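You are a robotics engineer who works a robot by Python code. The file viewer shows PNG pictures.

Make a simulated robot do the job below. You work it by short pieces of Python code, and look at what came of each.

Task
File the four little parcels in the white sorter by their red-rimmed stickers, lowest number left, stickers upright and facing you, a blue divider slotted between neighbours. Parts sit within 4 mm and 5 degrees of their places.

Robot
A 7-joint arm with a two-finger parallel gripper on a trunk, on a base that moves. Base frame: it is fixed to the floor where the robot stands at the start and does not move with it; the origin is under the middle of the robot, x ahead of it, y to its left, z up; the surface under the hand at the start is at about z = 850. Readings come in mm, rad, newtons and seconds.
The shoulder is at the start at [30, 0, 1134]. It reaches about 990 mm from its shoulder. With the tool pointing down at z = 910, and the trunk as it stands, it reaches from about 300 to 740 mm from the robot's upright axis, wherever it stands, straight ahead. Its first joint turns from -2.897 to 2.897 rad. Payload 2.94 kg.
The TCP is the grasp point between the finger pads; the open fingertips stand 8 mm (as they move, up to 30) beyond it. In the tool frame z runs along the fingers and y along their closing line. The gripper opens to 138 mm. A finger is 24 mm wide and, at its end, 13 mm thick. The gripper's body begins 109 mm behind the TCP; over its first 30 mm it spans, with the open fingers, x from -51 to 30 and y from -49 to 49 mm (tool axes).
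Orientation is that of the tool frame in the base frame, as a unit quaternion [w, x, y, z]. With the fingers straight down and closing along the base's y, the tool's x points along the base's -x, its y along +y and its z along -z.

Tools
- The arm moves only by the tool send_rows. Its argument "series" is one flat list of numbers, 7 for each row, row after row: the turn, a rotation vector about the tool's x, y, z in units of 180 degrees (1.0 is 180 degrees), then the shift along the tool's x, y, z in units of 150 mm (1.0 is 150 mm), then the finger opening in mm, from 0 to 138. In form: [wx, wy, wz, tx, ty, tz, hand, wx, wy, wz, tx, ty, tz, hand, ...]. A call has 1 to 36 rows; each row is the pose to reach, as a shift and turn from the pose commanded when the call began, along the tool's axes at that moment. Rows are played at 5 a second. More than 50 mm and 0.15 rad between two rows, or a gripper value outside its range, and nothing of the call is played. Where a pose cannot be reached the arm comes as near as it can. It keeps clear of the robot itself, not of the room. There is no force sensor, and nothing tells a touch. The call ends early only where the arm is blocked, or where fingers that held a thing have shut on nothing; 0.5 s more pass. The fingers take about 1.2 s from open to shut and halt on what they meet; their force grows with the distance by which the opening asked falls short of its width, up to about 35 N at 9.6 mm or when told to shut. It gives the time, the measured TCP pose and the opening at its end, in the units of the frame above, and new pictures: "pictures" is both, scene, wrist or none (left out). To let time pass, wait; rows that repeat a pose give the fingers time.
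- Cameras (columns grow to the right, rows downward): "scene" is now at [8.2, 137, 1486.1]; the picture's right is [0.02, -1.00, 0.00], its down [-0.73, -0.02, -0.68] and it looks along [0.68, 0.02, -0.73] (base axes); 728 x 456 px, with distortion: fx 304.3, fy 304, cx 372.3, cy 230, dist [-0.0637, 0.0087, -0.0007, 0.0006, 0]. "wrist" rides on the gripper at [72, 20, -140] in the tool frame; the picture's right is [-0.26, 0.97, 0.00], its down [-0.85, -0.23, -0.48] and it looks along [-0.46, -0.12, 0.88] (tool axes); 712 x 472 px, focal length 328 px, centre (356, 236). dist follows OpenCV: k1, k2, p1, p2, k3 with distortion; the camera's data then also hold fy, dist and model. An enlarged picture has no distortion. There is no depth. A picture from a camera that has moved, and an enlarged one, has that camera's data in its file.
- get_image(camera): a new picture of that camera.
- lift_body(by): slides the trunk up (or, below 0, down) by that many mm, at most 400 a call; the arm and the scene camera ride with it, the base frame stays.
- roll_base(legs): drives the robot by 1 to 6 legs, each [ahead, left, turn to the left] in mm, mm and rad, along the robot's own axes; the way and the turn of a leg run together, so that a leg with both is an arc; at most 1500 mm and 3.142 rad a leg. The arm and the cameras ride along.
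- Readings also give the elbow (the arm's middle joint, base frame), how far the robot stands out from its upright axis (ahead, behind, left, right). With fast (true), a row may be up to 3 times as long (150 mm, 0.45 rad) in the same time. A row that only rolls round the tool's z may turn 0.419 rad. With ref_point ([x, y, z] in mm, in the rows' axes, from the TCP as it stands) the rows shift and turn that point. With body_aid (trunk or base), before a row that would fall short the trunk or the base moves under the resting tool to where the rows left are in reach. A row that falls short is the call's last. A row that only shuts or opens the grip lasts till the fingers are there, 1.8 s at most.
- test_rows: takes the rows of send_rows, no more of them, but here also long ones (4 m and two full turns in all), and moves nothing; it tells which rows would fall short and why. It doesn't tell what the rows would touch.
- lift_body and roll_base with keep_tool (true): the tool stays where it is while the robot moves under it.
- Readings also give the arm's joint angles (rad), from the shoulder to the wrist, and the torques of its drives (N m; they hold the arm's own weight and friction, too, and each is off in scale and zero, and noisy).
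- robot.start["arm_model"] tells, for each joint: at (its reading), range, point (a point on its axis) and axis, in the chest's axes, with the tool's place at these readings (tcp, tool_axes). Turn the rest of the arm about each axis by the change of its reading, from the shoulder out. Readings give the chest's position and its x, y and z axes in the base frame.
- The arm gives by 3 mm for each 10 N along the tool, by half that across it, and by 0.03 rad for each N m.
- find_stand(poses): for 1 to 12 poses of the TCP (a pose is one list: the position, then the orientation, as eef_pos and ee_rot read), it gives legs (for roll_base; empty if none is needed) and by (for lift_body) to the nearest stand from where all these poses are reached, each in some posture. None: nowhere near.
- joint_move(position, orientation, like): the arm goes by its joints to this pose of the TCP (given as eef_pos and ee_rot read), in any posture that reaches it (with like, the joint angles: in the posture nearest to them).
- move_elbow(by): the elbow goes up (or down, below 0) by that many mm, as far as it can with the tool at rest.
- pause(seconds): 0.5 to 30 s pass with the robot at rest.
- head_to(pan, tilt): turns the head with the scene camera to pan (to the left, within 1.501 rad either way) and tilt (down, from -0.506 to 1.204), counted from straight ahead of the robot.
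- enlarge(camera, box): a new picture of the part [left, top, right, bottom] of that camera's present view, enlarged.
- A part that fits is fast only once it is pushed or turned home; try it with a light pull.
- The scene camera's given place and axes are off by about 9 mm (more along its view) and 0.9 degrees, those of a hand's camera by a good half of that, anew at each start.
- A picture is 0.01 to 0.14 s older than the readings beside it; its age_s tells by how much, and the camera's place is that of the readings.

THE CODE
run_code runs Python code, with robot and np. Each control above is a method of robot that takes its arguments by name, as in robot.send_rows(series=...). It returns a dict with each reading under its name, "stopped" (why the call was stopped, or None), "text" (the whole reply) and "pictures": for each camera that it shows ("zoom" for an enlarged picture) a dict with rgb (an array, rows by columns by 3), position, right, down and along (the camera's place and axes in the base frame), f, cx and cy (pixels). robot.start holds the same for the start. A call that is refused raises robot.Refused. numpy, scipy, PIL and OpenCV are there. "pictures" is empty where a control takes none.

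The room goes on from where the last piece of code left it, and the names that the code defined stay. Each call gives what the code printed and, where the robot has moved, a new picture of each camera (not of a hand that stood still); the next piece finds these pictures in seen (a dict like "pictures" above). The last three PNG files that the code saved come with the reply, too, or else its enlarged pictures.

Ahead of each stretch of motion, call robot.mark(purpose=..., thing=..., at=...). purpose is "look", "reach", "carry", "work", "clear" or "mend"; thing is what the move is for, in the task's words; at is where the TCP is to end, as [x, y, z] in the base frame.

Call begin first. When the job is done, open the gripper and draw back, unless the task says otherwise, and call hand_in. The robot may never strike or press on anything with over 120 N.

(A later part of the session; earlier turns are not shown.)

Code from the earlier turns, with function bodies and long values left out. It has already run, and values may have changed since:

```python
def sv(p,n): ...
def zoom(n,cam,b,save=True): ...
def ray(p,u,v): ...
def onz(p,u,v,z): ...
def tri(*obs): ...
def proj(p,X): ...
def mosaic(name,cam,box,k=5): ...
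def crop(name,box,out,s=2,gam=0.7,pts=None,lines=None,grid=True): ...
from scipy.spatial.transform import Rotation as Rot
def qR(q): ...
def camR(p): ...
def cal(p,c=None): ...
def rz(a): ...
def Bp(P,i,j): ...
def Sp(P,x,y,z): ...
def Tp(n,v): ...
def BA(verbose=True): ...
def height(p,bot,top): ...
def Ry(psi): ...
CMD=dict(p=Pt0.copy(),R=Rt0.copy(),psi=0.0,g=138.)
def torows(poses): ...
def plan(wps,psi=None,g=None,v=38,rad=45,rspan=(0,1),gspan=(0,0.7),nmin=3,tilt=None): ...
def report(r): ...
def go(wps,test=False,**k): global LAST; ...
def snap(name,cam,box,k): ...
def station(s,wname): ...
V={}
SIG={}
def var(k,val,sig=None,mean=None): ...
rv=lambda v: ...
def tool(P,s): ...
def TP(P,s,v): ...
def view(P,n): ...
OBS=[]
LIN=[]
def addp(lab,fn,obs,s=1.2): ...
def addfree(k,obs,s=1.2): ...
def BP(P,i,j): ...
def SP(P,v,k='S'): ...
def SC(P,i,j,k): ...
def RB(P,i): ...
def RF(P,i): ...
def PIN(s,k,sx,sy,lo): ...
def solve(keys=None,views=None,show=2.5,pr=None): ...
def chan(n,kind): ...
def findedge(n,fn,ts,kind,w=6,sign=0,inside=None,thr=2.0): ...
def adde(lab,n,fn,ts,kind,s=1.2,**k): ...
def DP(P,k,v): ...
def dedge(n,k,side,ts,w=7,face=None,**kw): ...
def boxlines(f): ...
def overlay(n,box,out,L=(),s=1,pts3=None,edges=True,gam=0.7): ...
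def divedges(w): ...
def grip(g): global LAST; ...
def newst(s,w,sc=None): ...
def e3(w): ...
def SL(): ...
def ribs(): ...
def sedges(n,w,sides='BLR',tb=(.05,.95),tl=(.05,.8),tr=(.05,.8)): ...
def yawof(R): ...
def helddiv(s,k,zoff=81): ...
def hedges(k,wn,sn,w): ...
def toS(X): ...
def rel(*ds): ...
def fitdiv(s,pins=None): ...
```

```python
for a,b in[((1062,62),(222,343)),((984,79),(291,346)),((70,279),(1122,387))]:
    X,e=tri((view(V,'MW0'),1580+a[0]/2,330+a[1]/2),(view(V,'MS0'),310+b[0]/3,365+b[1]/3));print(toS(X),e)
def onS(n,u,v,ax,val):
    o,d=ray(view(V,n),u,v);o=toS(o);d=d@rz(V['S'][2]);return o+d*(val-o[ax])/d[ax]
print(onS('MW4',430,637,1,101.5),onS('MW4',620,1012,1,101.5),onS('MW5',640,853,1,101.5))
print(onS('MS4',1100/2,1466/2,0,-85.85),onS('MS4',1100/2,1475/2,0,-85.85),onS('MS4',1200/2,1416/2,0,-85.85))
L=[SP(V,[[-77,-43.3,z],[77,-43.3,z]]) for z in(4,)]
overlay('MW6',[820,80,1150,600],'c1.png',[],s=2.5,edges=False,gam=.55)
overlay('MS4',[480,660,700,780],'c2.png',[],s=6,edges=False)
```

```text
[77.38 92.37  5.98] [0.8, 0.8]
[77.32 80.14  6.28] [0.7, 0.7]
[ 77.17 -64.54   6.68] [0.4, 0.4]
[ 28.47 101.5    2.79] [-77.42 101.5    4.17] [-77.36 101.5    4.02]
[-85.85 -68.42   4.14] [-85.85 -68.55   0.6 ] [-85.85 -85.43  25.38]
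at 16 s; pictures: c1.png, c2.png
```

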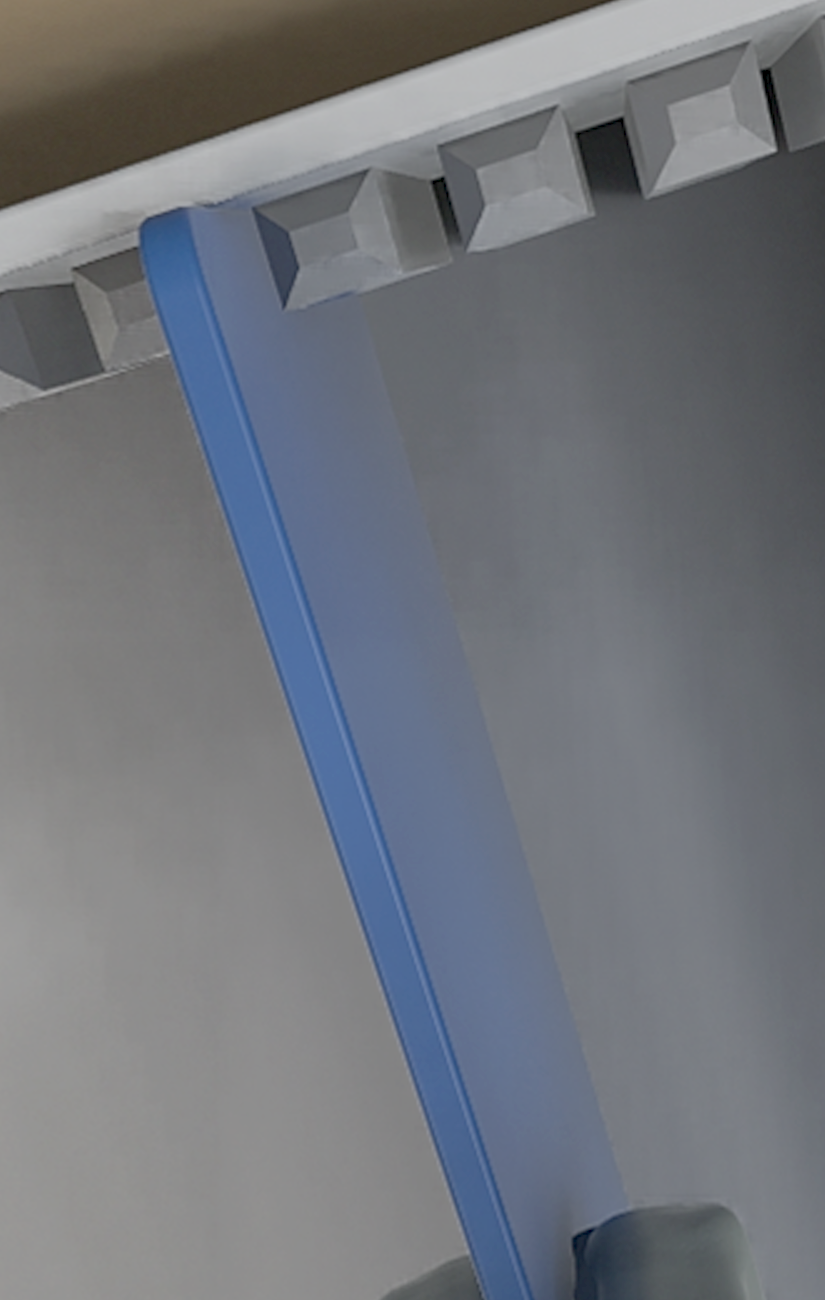

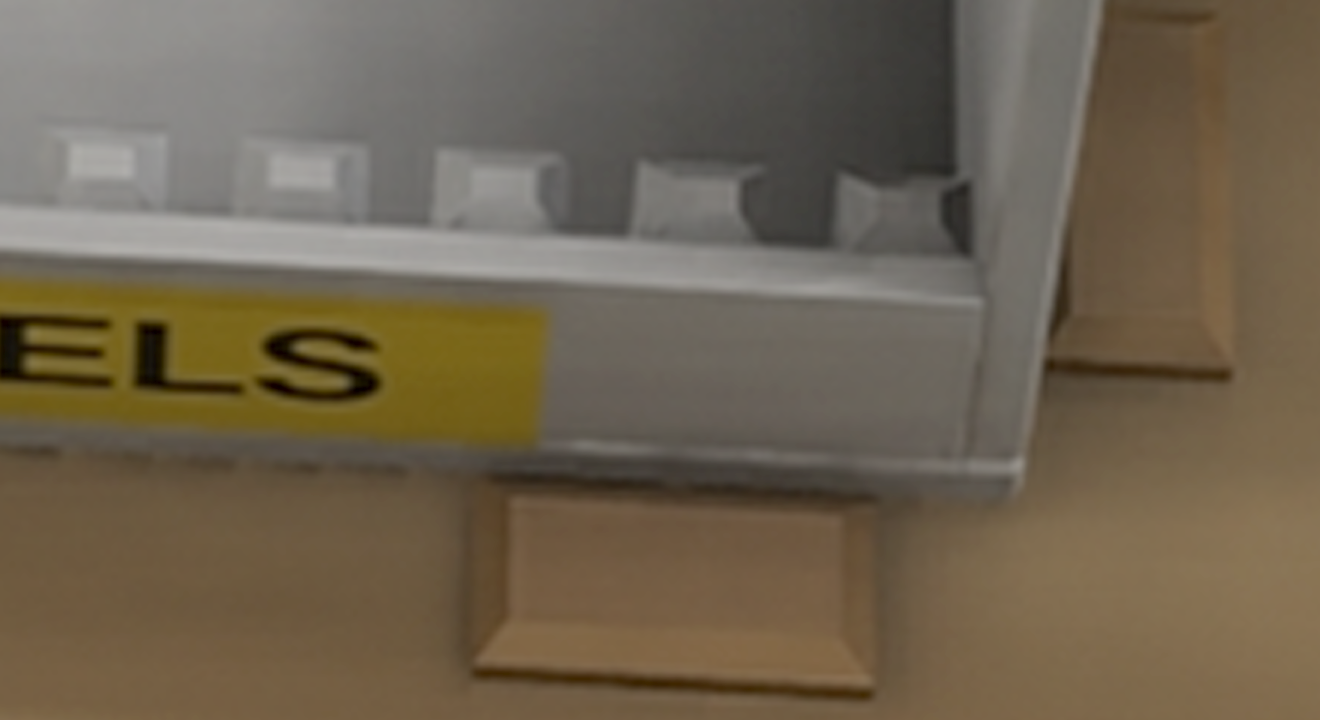

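```python
p=CMD['p'].copy()
robot.mark(purpose='clear',thing='blue divider',at=[p[0],p[1],995])
grip(20)
robot.mark(purpose='reach',thing='blue divider',at=[645.5,336.3,941])
go([[p[0],p[1],1003],[645.5,336.3,1003],[645.5,336.3,941]],rad=[30,30],v=34)
grip(0)
```

```text
t 17.1 stop None pos [422.5, 303.4, 940.9] err [ 1.28 -0.2  -1.1 ] rot err deg [ 0.23 -0.01  0.17] open 20.1
  q [0.319, 0.445, 0.714, 2.089, -0.422, 0.749, -2.417] tau [-0.17, -13.18, 3.86, -5.35, 0.04, -0.03, -0.09] chest [0.3, 187.8, 1134.1]
13 rows
t 20.2 stop None pos [645.4, 337.9, 942.1] err [-0.1  1.6  1.1] rot err deg [ 0.23 -0.01  0.17] open 20.1
  q [0.07, 0.974, 0.614, 1.117, -0.534, 1.199, -2.56] tau [0.42, -22.69, 5.35, -6.56, 0.02, -0.15, -0.11] chest [0.2, 187.8, 1134.2]
t 20.9 stop None pos [645.8, 339.0, 942.9] err [0.3 2.7 1.9] rot err deg [ 0.23 -0.01  0.17] open 2.5
  q [0.07, 0.972, 0.614, 1.117, -0.534, 1.201, -2.56] tau [-0.09, -22.06, 5.35, -7.11, 0.04, -0.03, -0.13] chest [0.2, 187.8, 1134.2]
at 21 s; pictures: scene, wrist
```

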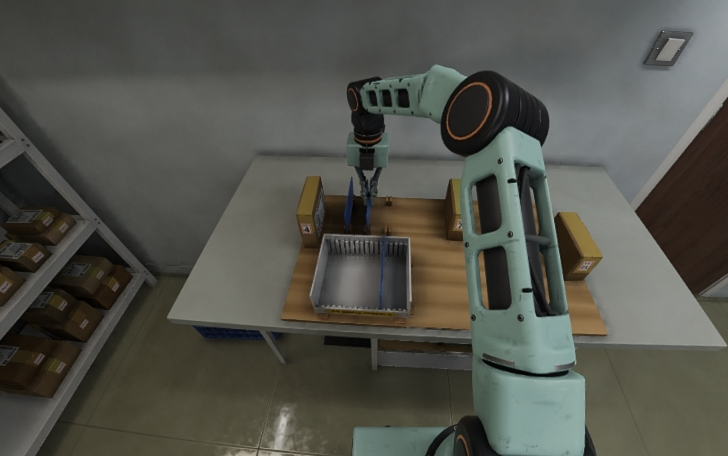

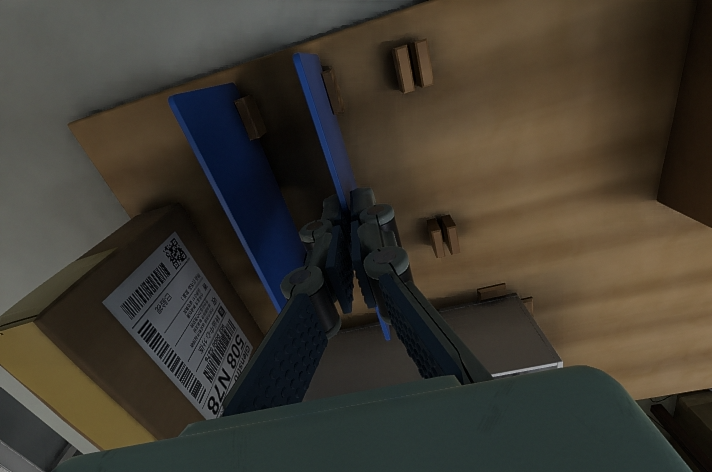

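```python
tgt=SP(V,[-0.5,102-12*9-0.5,0]);tgt[2]=1021;print(tgt)
robot.mark(purpose='carry',thing='blue divider',at=[tgt[0],tgt[1],946])
p=CMD['p']
go([[p[0],p[1],1045],[tgt[0],tgt[1],1045],tgt],rad=[45,24])
snap('MW7','wrist',[90,0,540,360],4);snap('MS7','scene',[302,195,424,325],6)
newst(7,'MW7','MS7')
def helddiv(s,k,zoff=81):
    p,R=tool(V,s);y=yawof(R);t=Rot.from_matrix(rz(-y)@R@np.diag([1,-1,-1.])).as_rotvec()
    var(k,list(p+R@[0,0,zoff])+[t[0],t[1],y],[3,3,3,.01,.003,.01])
fitdiv(7)
overlay('MW7',[100,0,1800,1440],'c1.png',boxlines(lambda v:DP(V,'H7',v)),pts3=ribs())
overlay('MS7',[150,200,600,780],'c2.png',boxlines(lambda v:DP(V,'H7',v)),s=2,pts3=ribs())
```

```text
[ 419.92  339.58 1021.  ]
12 rows
t 23.6 stop None pos [420.6, 339.1, 1020.7] err [ 0.68 -0.48 -0.3 ] rot err deg [ 0.11 -0.    0.17] open 2.5
  q [0.311, 0.323, 0.798, 1.976, -0.279, 0.955, -2.454] tau [-0.1, -12.07, 3.42, -6.88, 0.02, -0.1, -0.11] chest [0.3, 187.8, 1134.2]
MW7 (1440, 1800, 3)
MS7 (787, 745, 3)
station 7 [ 420.6  339.1 1020.7] [ 421.07  338.59 1022.62]
tool [ 419.97  339.13 1021.06] cmd [ 419.92  339.58 1021.  ] [ 0.13 -0.04  0.25]
corners far-bot, near-bot, far-top, near-top
 [[ 82.66  -7.33  80.84]
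 [-81.38  -6.81  80.87]
 [ 82.67  -7.44 162.72]
 [-81.37  -6.92 162.75]] centre [ 0.64 -7.07 80.86] yaw -0.0032
in hand [ 1.02  0.31 81.28]
at 24 s; pictures: scene, wrist, c1.png, c2.png
```

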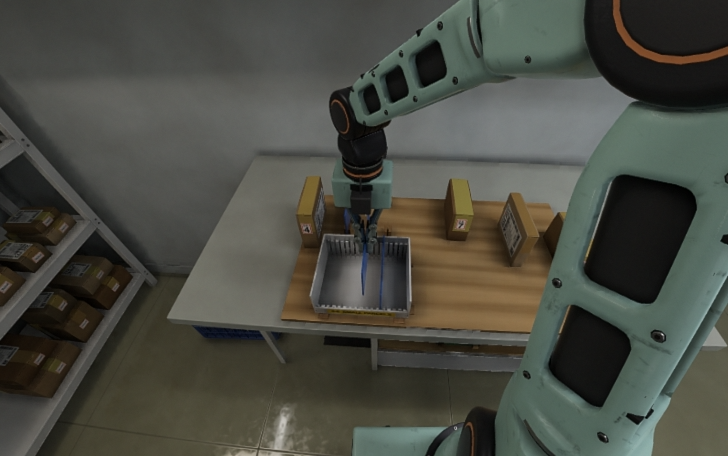

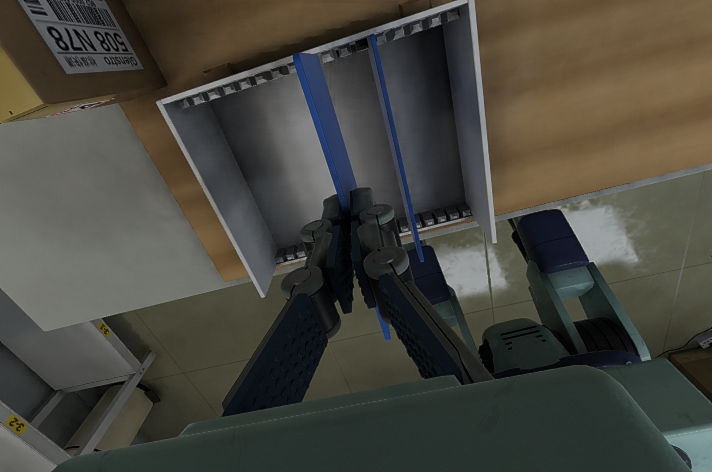

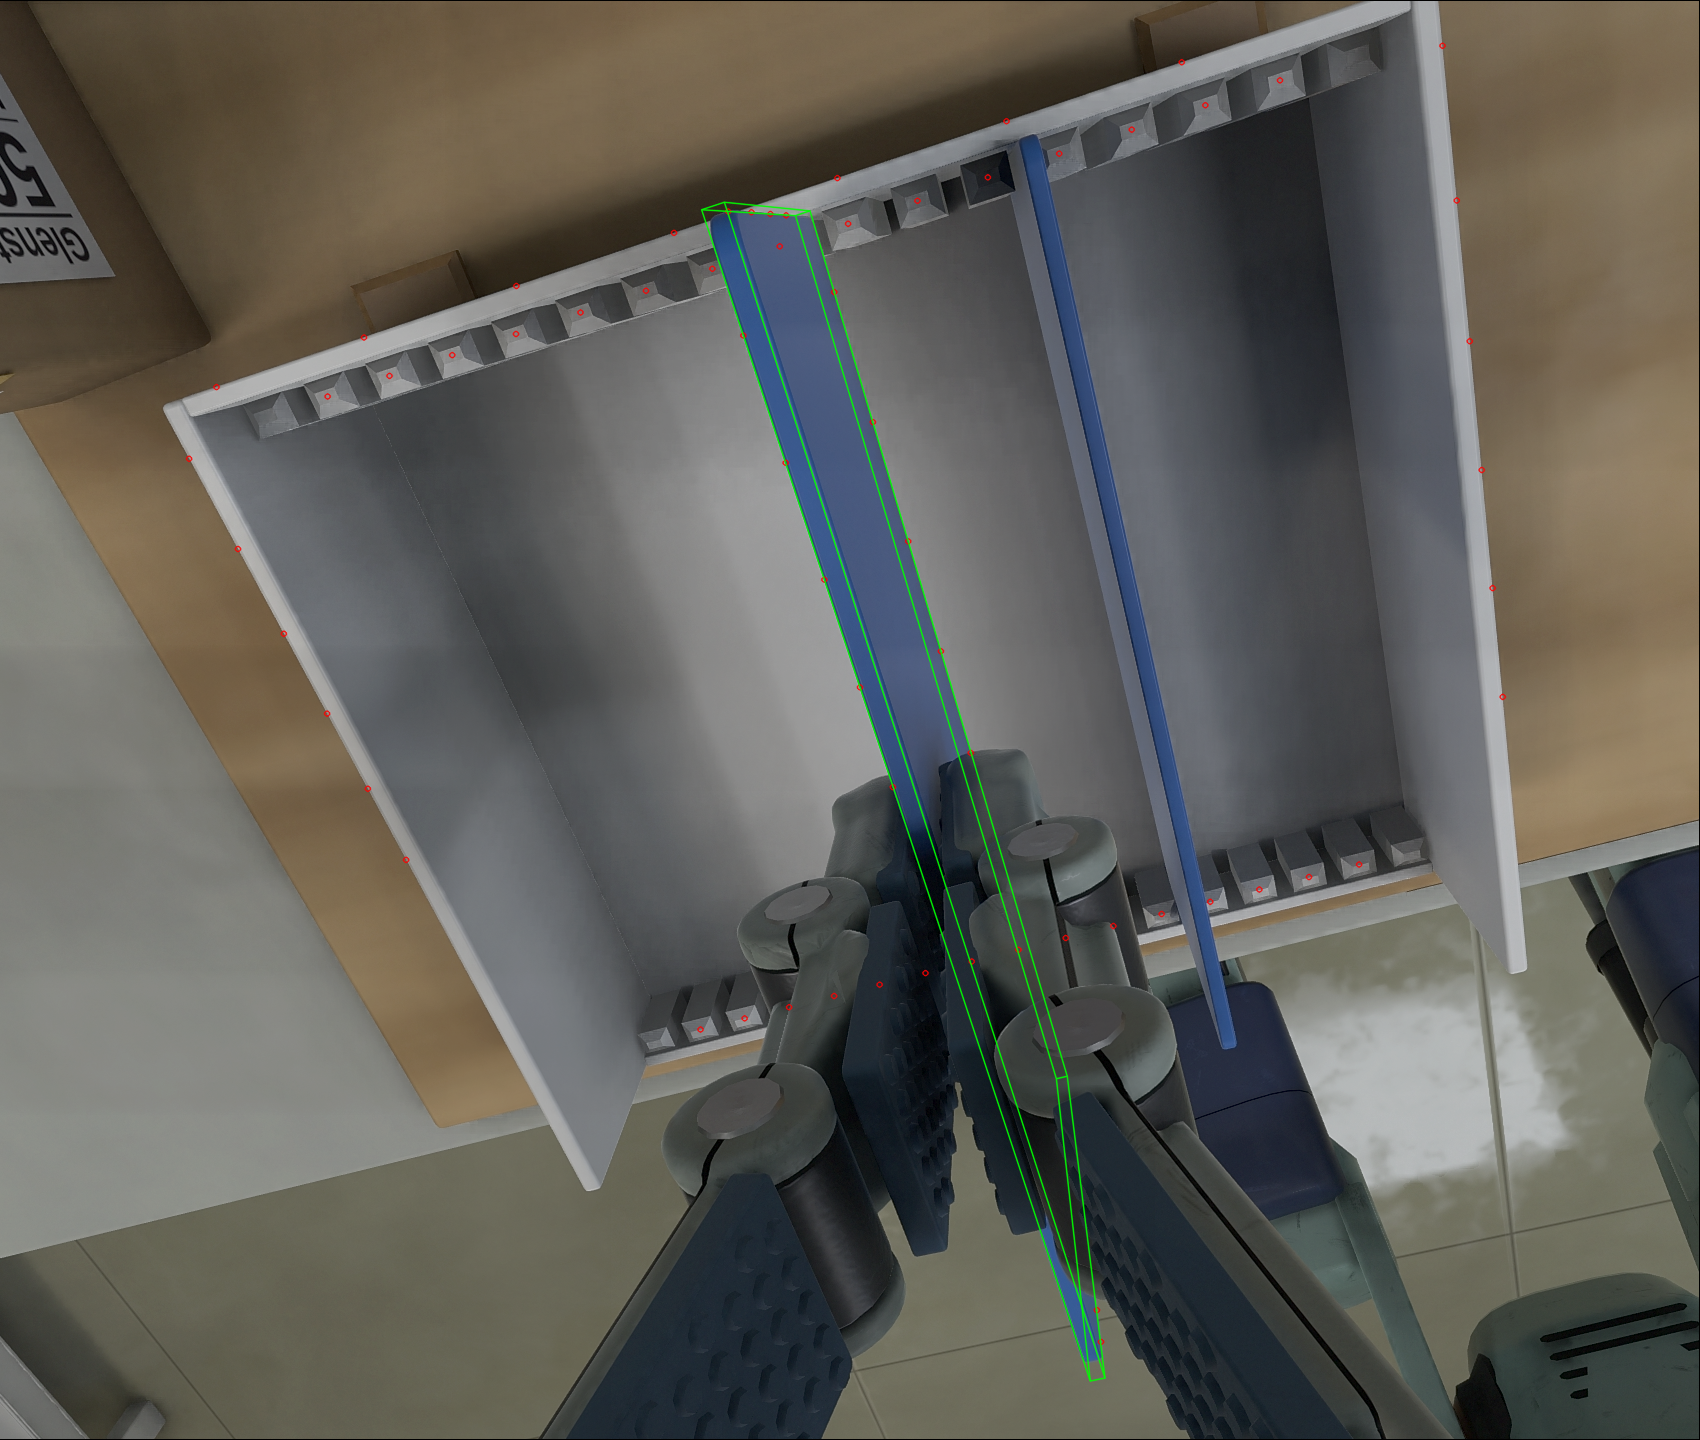

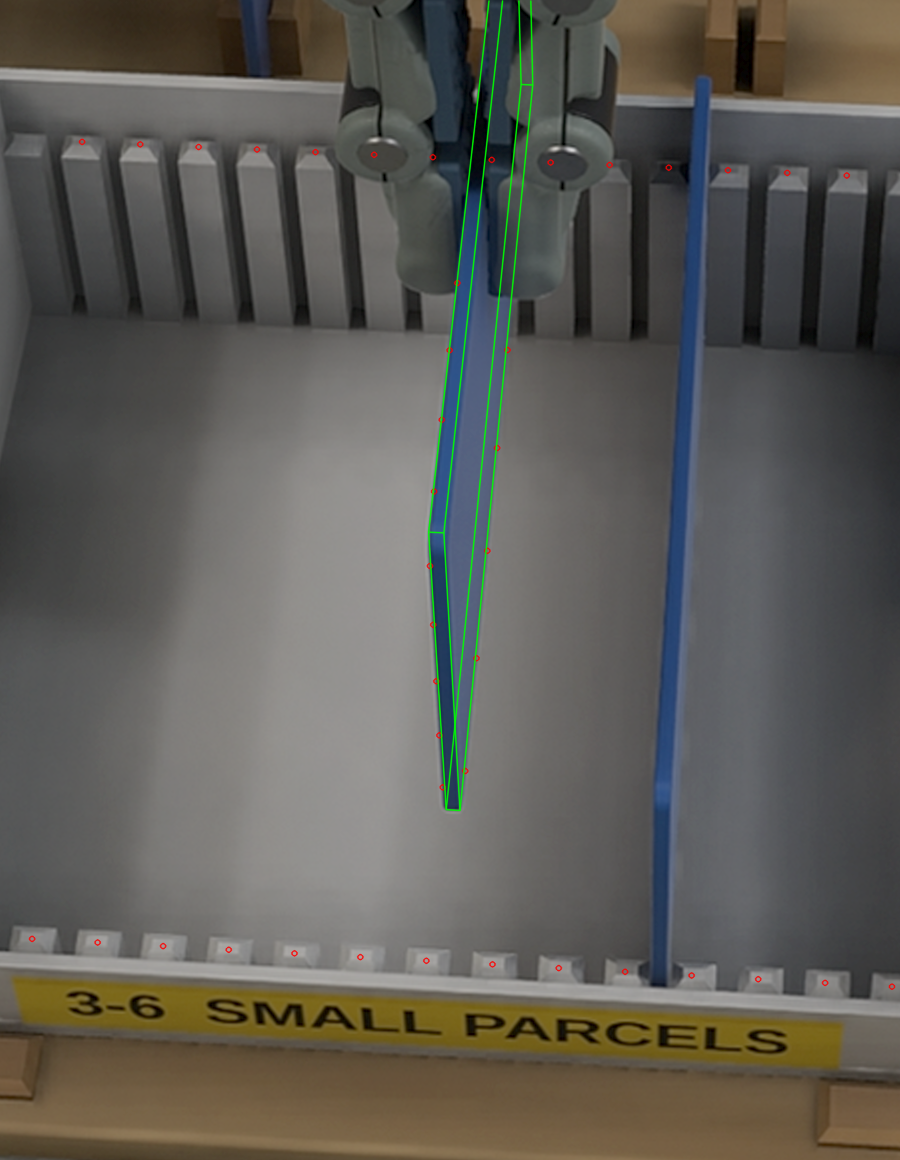

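```python
go(rel([-2.2,1.0,-2],[-2.0,1.0,-14],[-0.2,1.0,-28],[-0.2,1.0,-48]),psi=CMD['psi']+0.002,rspan=(0,.25),v=9,rad=4)
snap('MW8','wrist',[20,0,580,380],3);snap('MS8','scene',[302,210,424,325],6)
newst(8,'MW8','MS8');fitdiv(8)
overlay('MS8',[150,300,600,700],'c2.png',[],s=2,edges=False)
```

```text
9 rows
t 25.8 stop None pos [421.5, 340.0, 972.6] err [ 1.72 -0.59 -0.4 ] rot err deg [ 0.23 -0.01  0.05] open 2.5
  q [0.255, 0.412, 0.745, 2.026, -0.37, 0.838, -2.377] tau [-0.22, -12.87, 3.66, -6.29, 0.08, -0.02, -0.13] chest [0.3, 187.8, 1134.2]
MW8 (1140, 1682, 3)
MS8 (697, 745, 3)
station 8 [421.5 340.  972.6] [421.64 340.07 972.22]
  L H8far1 MW8 [ 4.56 -0.35 -0.25 -0.87]
tool [420.47 340.03 972.2 ] cmd [419.78 340.59 973.  ] [0.2  0.01 0.13]
corners far-bot, near-bot, far-top, near-top
 [[ 83.36  -6.43  32.04]
 [-80.68  -5.8   31.27]
 [ 82.98  -6.51 113.92]
 [-81.06  -5.88 113.15]] centre [ 1.34 -6.12 31.66] yaw -0.0038
in hand [ 1.36  0.38 81.62]
at 26 s; pictures: scene, wrist, c2.png
```

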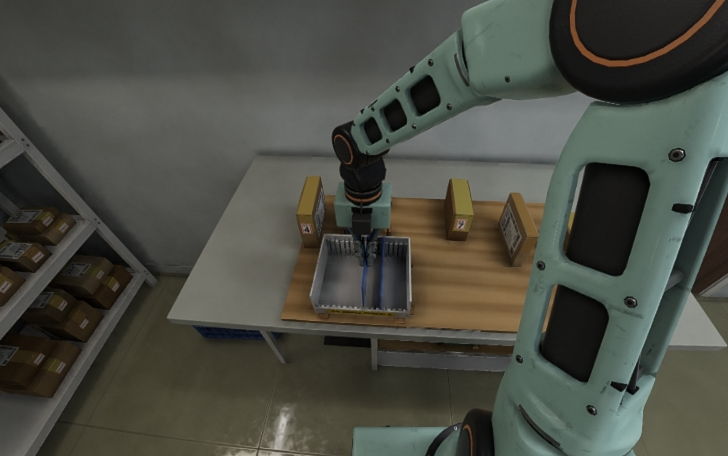

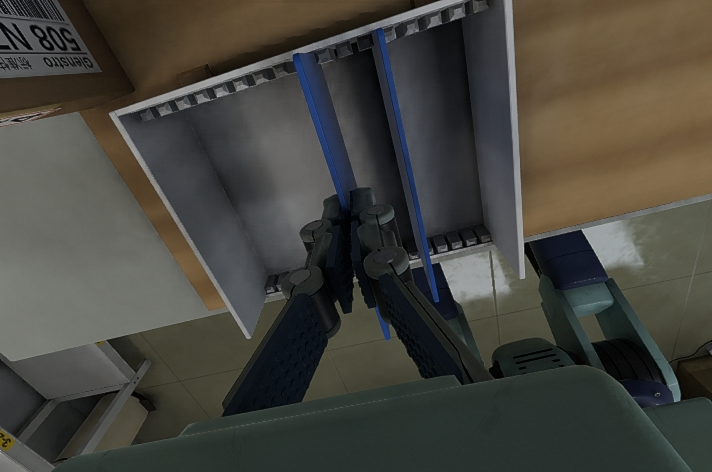

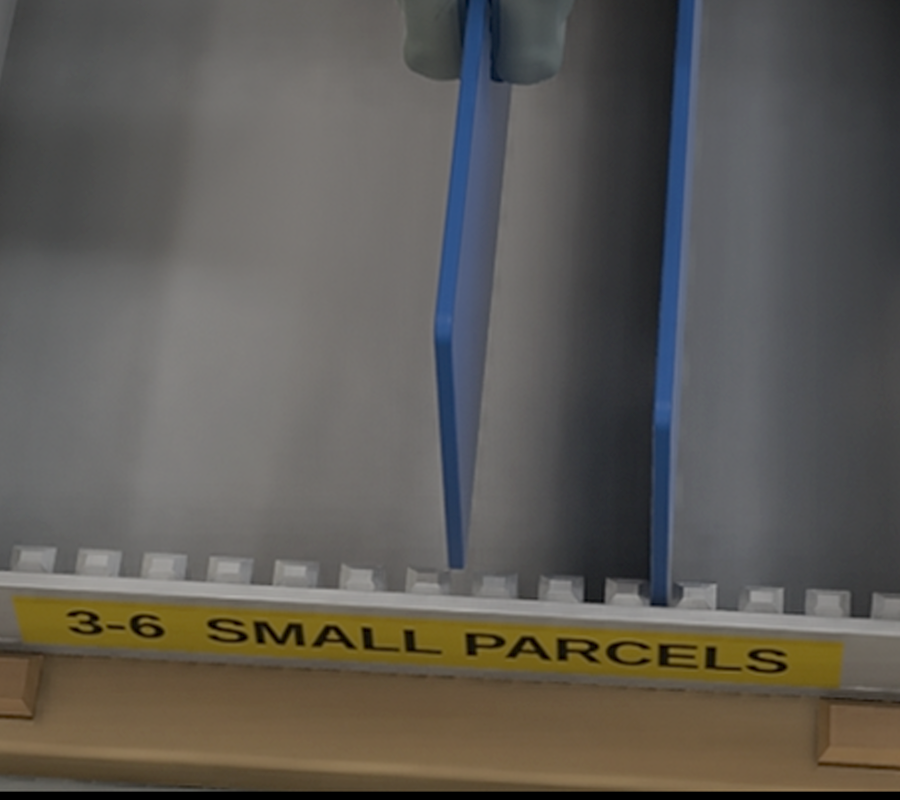

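```python
go(rel([-0.4,0,-26.5]),v=8)
snap('MW9','wrist',[20,0,620,380],3);snap('MS9','scene',[302,210,424,325],6)
newst(9,'MW9','MS9');fitdiv(9)
overlay('MS9',[150,100,600,700],'c2.png',[],s=1.5,edges=False)
```

```text
6 rows
t 27.1 stop None pos [420.5, 340.7, 948.0] err [1.12 0.09 1.5 ] rot err deg [ 0.23 -0.01  0.05] open 2.5
  q [0.222, 0.457, 0.712, 2.047, -0.419, 0.78, -2.337] tau [-0.4, -11.64, 3.83, -3.74, 0.29, 0.08, -0.12] chest [-0.0, 187.7, 1134.3]
MW9 (1140, 1802, 3)
MS9 (697, 745, 3)
station 9 [420.5 340.7 948. ] [420.42 340.25 949.16]
  L H9bot-1 MW9 [-3.04]
tool [420.04 340.25 948.03] cmd [419.38 340.61 946.5 ] [ 0.13 -0.01  0.17]
corners far-bot, near-bot, far-top, near-top
 [[ 82.89  -3.76   8.24]
 [-81.15  -3.82   7.99]
 [ 82.77  -6.09  90.08]
 [-81.27  -6.14  89.83]] centre [ 0.87 -3.79  8.11] yaw 0.0004
in hand [ 1.28 -1.85 81.  ]
at 27 s; pictures: scene, wrist, c2.png
```

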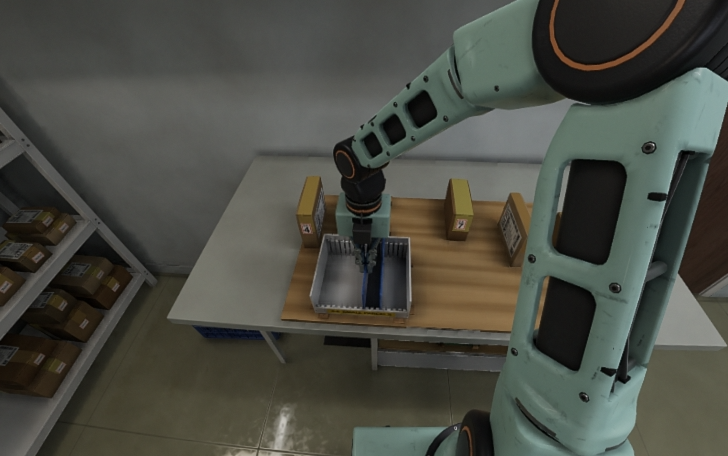

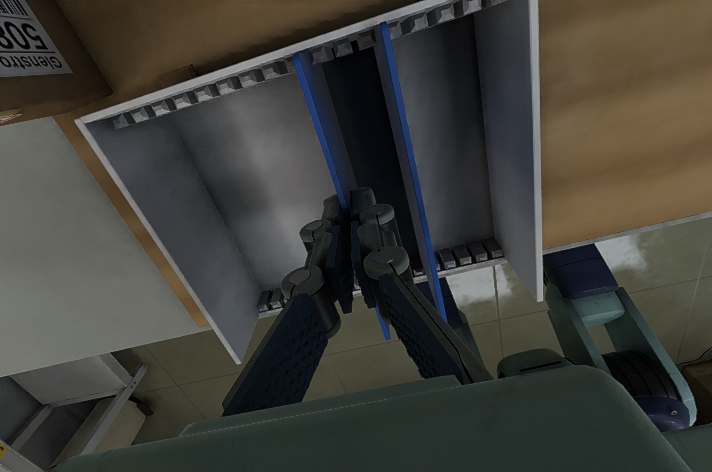

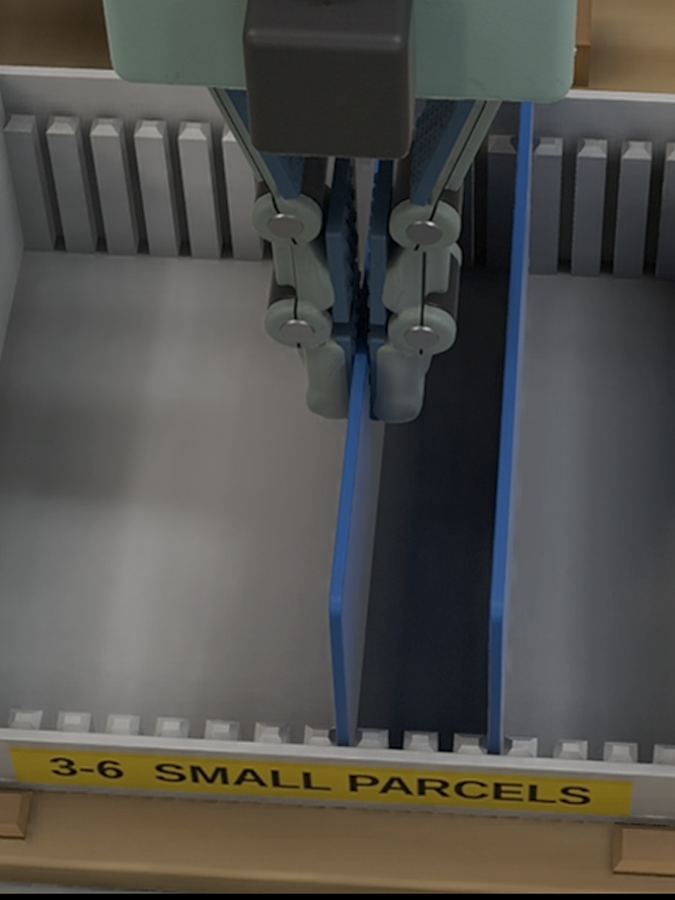

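```python
p=CMD['p'].copy()
robot.mark(purpose='clear',thing='blue divider',at=[p[0],p[1],995])
grip(18)
robot.mark(purpose='reach',thing='blue divider',at=[649.3,391.3,941])
go([[p[0],p[1],1005],[649.3,391.3,1005],[649.3,391.3,941]],rad=[28,30],v=34)
grip(0)
```

```text
t 27.9 stop None pos [419.4, 340.9, 945.5] err [ 0.02  0.29 -1.  ] rot err deg [ 0.23 -0.01  0.05] open 17.9
  q [0.222, 0.459, 0.71, 2.053, -0.421, 0.775, -2.334] tau [0.01, -13.45, 3.9, -5.65, 0.04, -0.09, -0.1] chest [0.2, 187.8, 1134.1]
13 rows
t 31.0 stop None pos [648.0, 389.9, 941.7] err [-1.3 -1.4  0.7] rot err deg [ 0.23 -0.01  0.05] open 17.9
  q [-0.044, 1.028, 0.606, 1.004, -0.536, 1.248, -2.506] tau [0.39, -23.17, 5.24, -6.55, 0.07, -0.15, -0.1] chest [0.1, 187.7, 1134.2]
t 31.9 stop None pos [648.8, 391.0, 943.6] err [-0.5 -0.3  2.6] rot err deg [ 0.34 -0.13  0.17] open 2.8
  q [-0.042, 1.026, 0.607, 1.005, -0.536, 1.244, -2.508] tau [1.48, -23.56, 4.63, -6.61, -0.26, 0.2, -0.1] chest [0.2, 187.9, 1134.2]
at 32 s; pictures: scene, wrist
```

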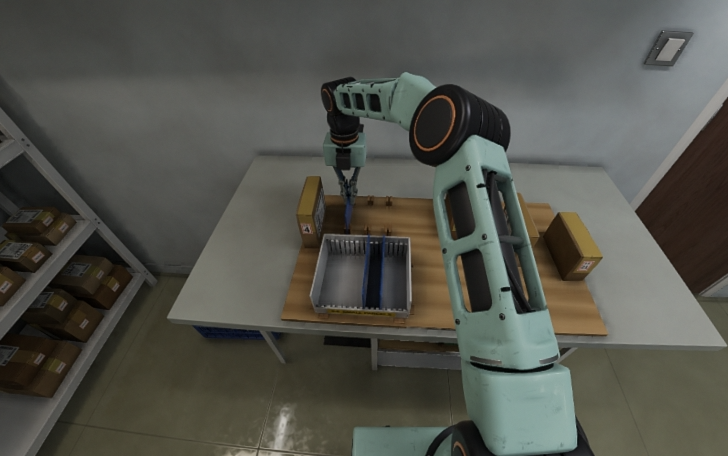

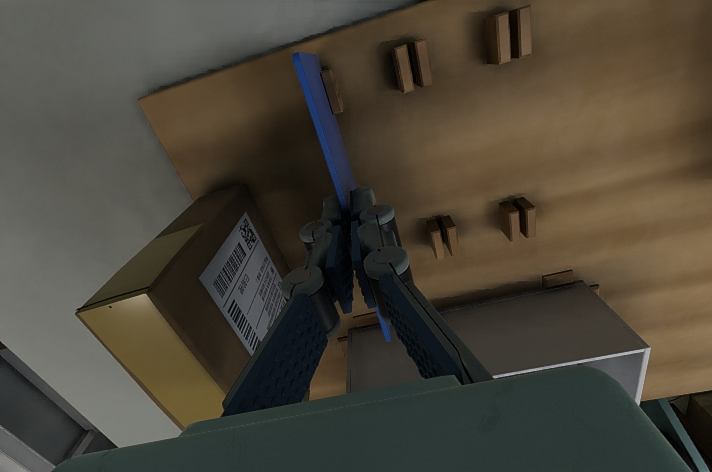

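```python
tgt=SP(V,[-2.2,102-12*4+1.0,0]);tgt[2]=1022;print(tgt)
robot.mark(purpose='carry',thing='blue divider',at=[tgt[0]+2,tgt[1],947])
p=CMD['p']
go([[p[0],p[1],1046],[tgt[0],tgt[1],1046],tgt],rad=[45,24])
snap('MW10','wrist',[190,0,640,360],4);snap('MS10','scene',[292,195,414,325],6)
newst(10,'MW10','MS10');fitdiv(10)
overlay('MW10',[0,0,1800,1440],'c1.png',boxlines(lambda v:DP(V,'H10',v)),pts3=ribs(),s=.8)
```

```text
[ 421.99  401.07 1022.  ]
12 rows
t 34.6 stop None pos [420.3, 400.3, 1022.9] err [-1.69 -0.77  0.9 ] rot err deg [ 0.23 -0.01  0.05] open 2.8
  q [0.155, 0.398, 0.801, 1.883, -0.335, 0.998, -2.288] tau [0.46, -13.16, 3.62, -6.71, -0.02, -0.11, -0.2] chest [0.2, 187.9, 1134.4]
MW10 (1440, 1800, 3)
MS10 (788, 746, 3)
station 10 [ 420.3  400.3 1022.9] [ 421.26  400.8  1024.37]
tool [ 420.71  400.28 1023.55] cmd [ 421.99  401.07 1022.  ] [ 0.12 -0.1   0.04]
corners far-bot, near-bot, far-top, near-top
 [[ 80.09  53.81  83.13]
 [-83.95  54.47  82.82]
 [ 79.93  53.72 165.01]
 [-84.1   54.38 164.69]] centre [-1.93 54.14 82.98] yaw -0.004
in hand [ 1.37  0.16 81.66]
at 35 s; pictures: scene, wrist, c1.png
```

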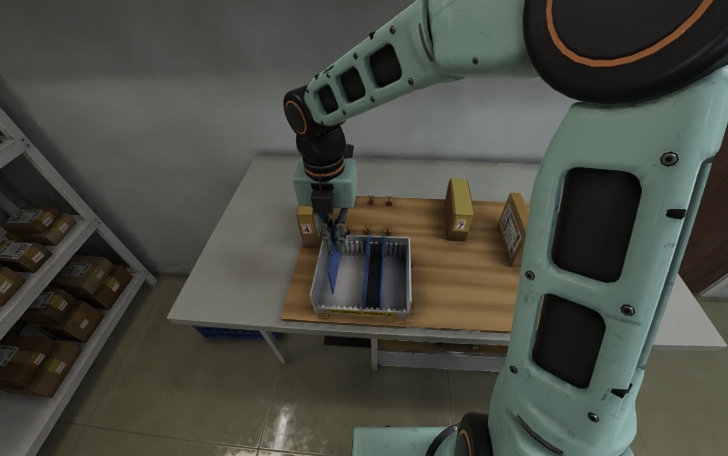

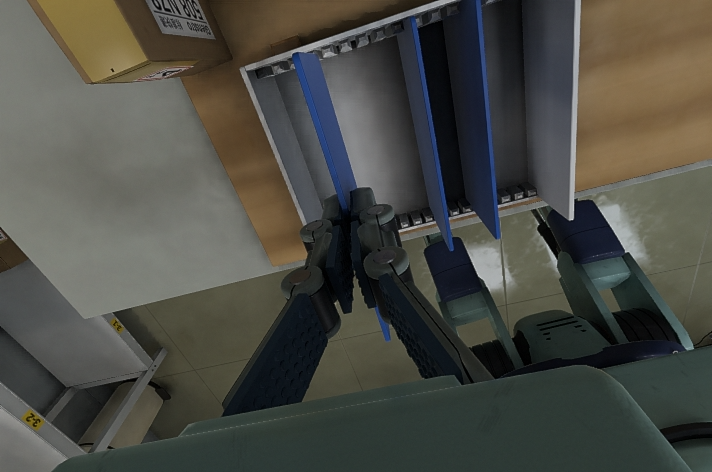

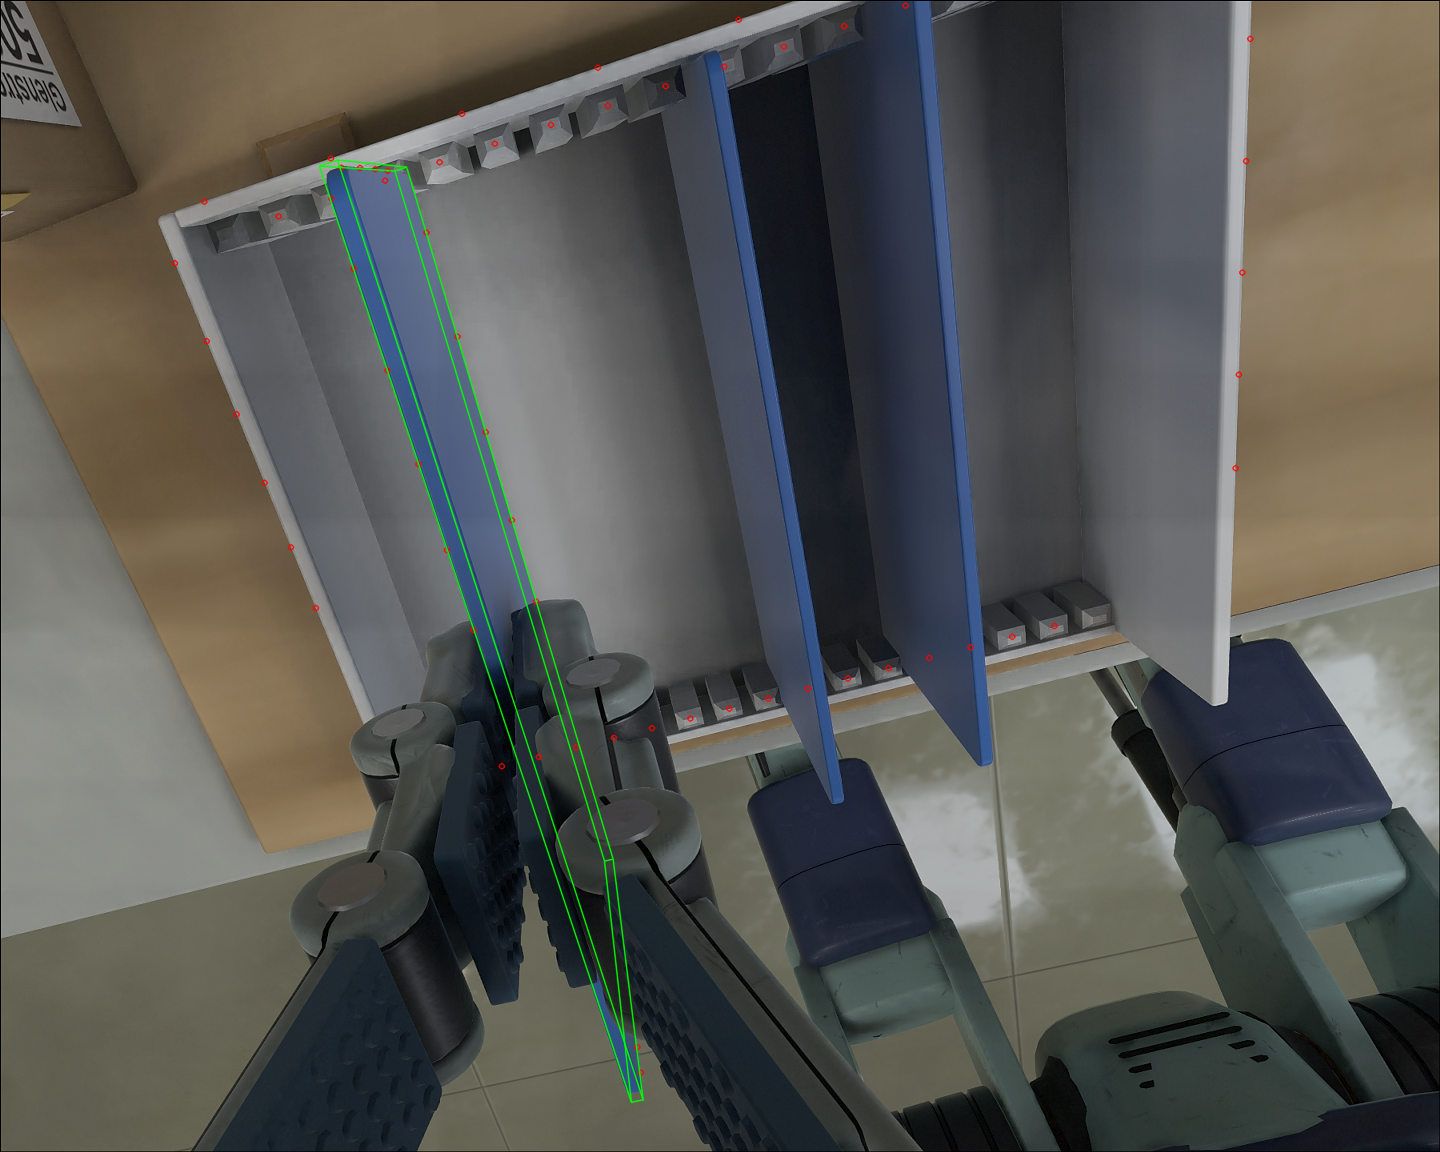

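```python
go(rel([0,-.1,-15],[2.0,-.1,-30],[2.0,-.1,-50]),psi=CMD['psi']+0.003,rspan=(0,.25),v=9,rad=5)
snap('MW11','wrist',[170,0,700,380],3);snap('MS11','scene',[292,210,414,325],6)
newst(11,'MW11','MS11');fitdiv(11)
nb=toS(DP(V,'H11',[-1,0,0]));tz=tool(V,11)[0][2]
if abs(nb[1]-54)<1.3 and -82.3<nb[0]<-79.5 and 27<nb[2]<37:
    go(rel([np.clip(-81.2-nb[0],-.6,.6),0,947.3-tz]),v=8)
    snap('MS12','scene',[292,210,414,325],6);crop('MS12',[0,50,740,700],'c1.png',s=1.5)
```

```text
9 rows
t 36.7 stop None pos [425.2, 402.0, 972.6] err [1.22 1.15 0.6 ] rot err deg [ 0.11 -0.    0.34] open 2.8
  q [0.103, 0.489, 0.744, 1.925, -0.424, 0.887, -2.227] tau [-0.61, -13.7, 4.5, -6.21, 0.09, -0.23, -0.18] chest [0.2, 187.8, 1134.4]
MW11 (1140, 1592, 3)
MS11 (697, 746, 3)
station 11 [425.2 402.  972.6] [425.5  399.49 972.  ]
  L H11far1 MW11 [ 3.1  -0.44  0.11 -0.47]
tool [424.08 400.57 972.19] cmd [423.98 400.85 972.  ] [ 0.04 -0.    0.19]
corners far-bot, near-bot, far-top, near-top
 [[ 83.57  54.29  31.47]
 [-80.46  54.32  30.78]
 [ 83.23  54.74 113.34]
 [-80.81  54.77 112.65]] centre [ 1.55 54.31 31.12] yaw -0.0002
in hand [ 1.64  0.38 82.14]
6 rows
t 38.3 stop None pos [423.5, 400.5, 947.7] err [ 0.12 -0.38  0.59] rot err deg [ 0.11 -0.    0.46] open 2.8
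  q [0.079, 0.529, 0.716, 1.948, -0.463, 0.833, -2.197] tau [0.44, -14.04, 4.51, -6.34, 0.16, 0.05, -0.18] chest [0.3, 187.9, 1134.4]
MS12 (697, 746, 3)
at 38 s; pictures: scene, wrist, c1.png
```

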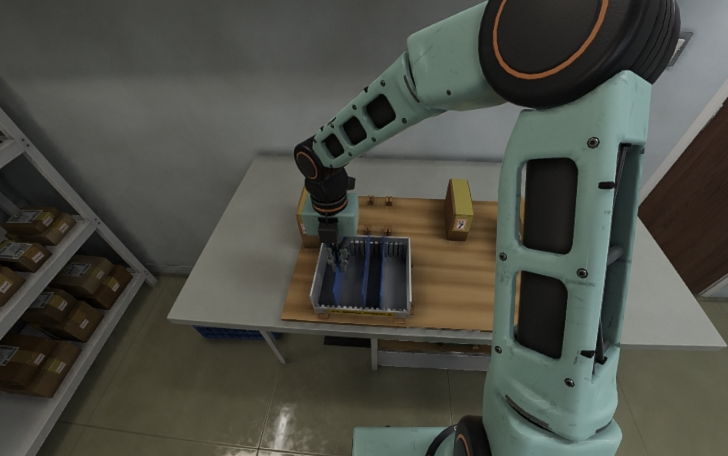

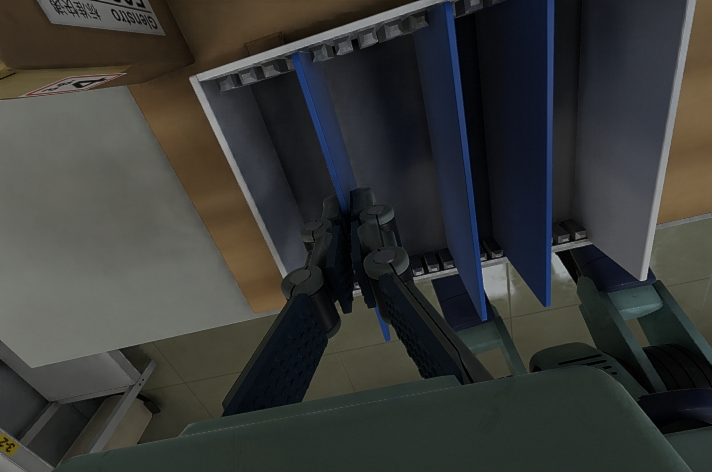

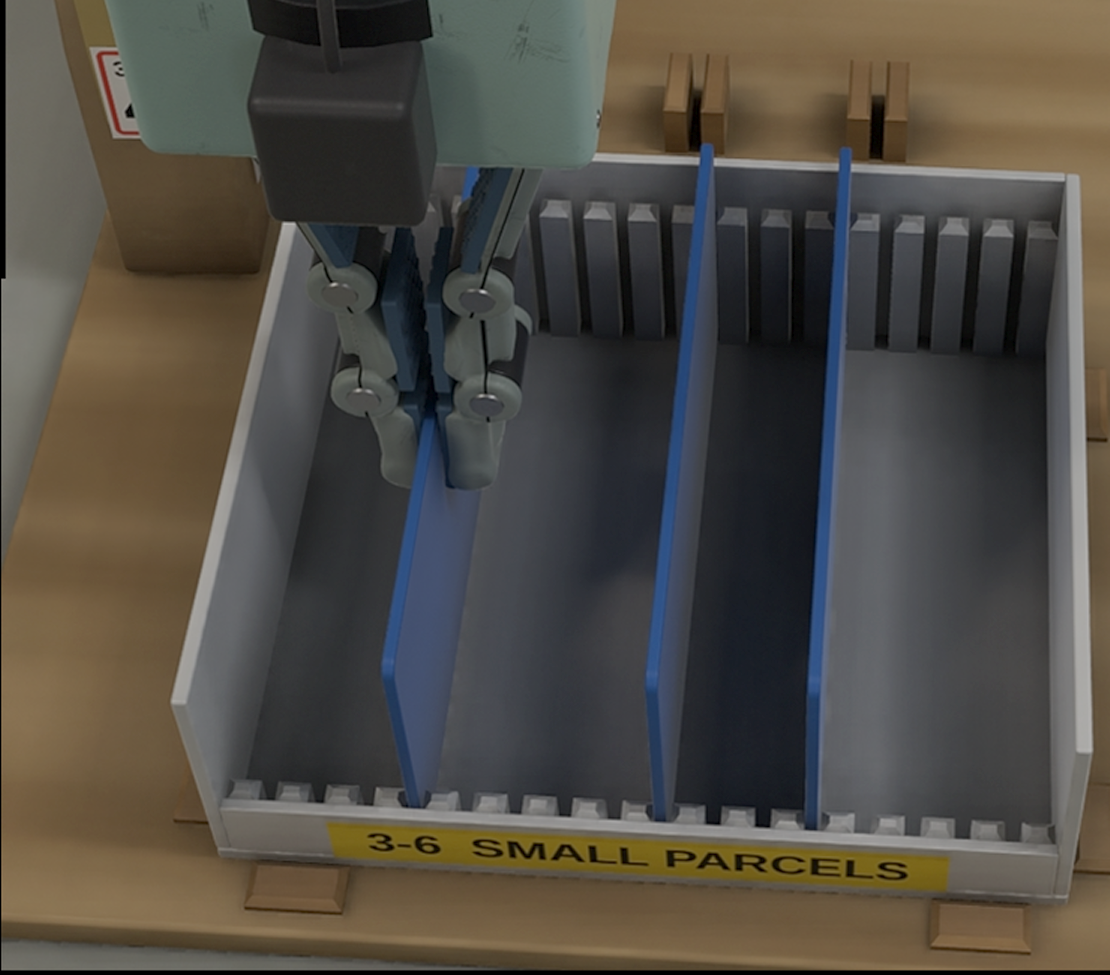

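```python
p=CMD['p'].copy()
robot.mark(purpose='clear',thing='blue divider',at=[p[0],p[1],995])
grip(18)
PC={}
for k in('7','21','4'):
    a,b=V[k+'dn'],V[k+'df'];PC[k]=((a+b)/2,np.arctan2(*(b-a)[[1,0]]))
a=(V['xtnl']+V['xtnr'])/2;b=(V['xtfl']+V['xtfr'])/2;PC['12']=((a+b)/2,np.arctan2(*(b-a)[[1,0]]))
print(PC)
c,y=PC['7']
go([[p[0],p[1],1025],[c[0],c[1],1025],[c[0],c[1],973]],psi=np.pi+y-0.004,g=70,rad=[35,28],rspan=(.15,.85),gspan=(.15,.7),test=True)
```

```text
t 38.9 stop None pos [423.4, 400.5, 947.8] err [ 0.02 -0.38  0.69] rot err deg [ 0.11 -0.12  0.34] open 17.8
  q [0.08, 0.529, 0.716, 1.948, -0.463, 0.833, -2.197] tau [-0.06, -14.59, 4.48, -5.76, 0.08, -0.06, -0.14] chest [0.2, 187.8, 1134.4]
{'7': (array([621.87,  95.69, 960.94]), np.float64(-0.10299017582286597)), '21': (array([ 492.65, -164.14,  957.2 ]), np.float64(-0.023891375202124972)), '4': (array([600.06, 486.79, 987.04]), np.float64(-0.025914427301352093)), '12': (array([535.46, -35.5 , 980.57]), np.float64(-0.03720122506970016))}
16 every row is in reach
at 39 s; pictures: scene, wrist
```

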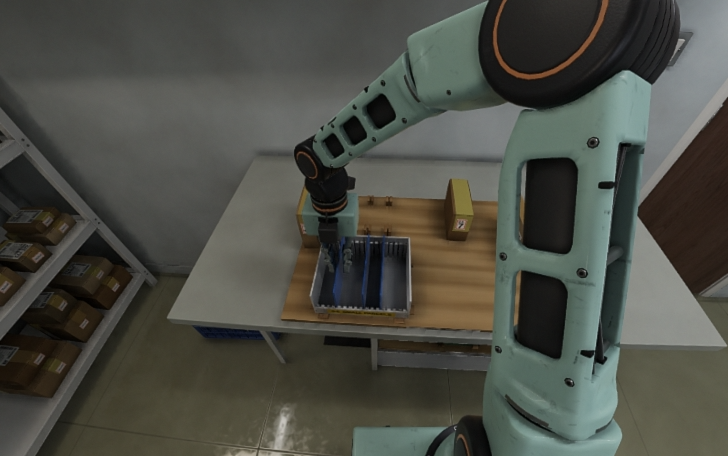

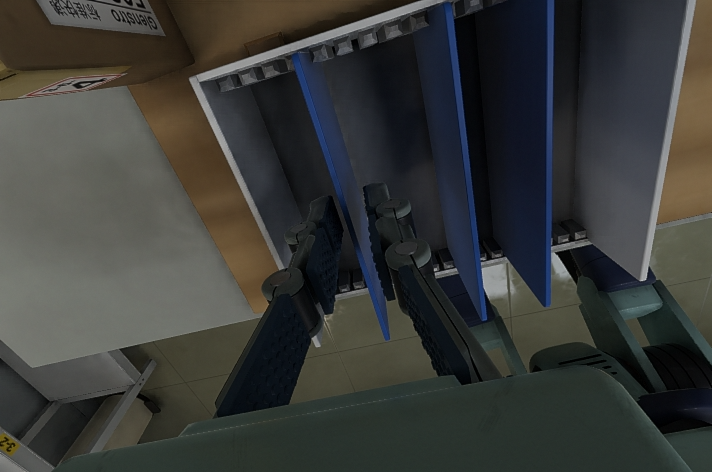

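```python
robot.mark(purpose='reach',thing='parcel 7',at=[c[0],c[1],974])
go([[p[0],p[1],1028],[c[0],c[1],1028],[c[0],c[1],974]],psi=np.pi+y-0.004,g=70,rad=[35,27],rspan=(.15,.85),gspan=(.15,.7))
snap('MW13','wrist',[130,0,560,400],3);newst(13,'MW13')
overlay('MW13',[0,0,1290,1200],'c1.png',[],pts3=[V[k] for k in V if k[0]=='7' and k[1] in 'dt'],s=.9)
```

```text
16 rows
t 42.8 stop None pos [624.1, 94.0, 974.0] err [ 2.23 -1.69  0.  ] rot err deg [0.01 0.11 0.06] open 70.4
  q [0.496, 0.84, 0.604, 1.271, -0.478, 1.175, -2.904] tau [0.44, -21.06, 5.26, -6.63, 0.1, -0.14, -0.18] chest [0.2, 187.7, 1134.4]
MW13 (1200, 1292, 3)
station 13 [624.1  94.  974. ] [623.69  94.38 974.24]
at 43 s; pictures: scene, wrist, c1.png
```

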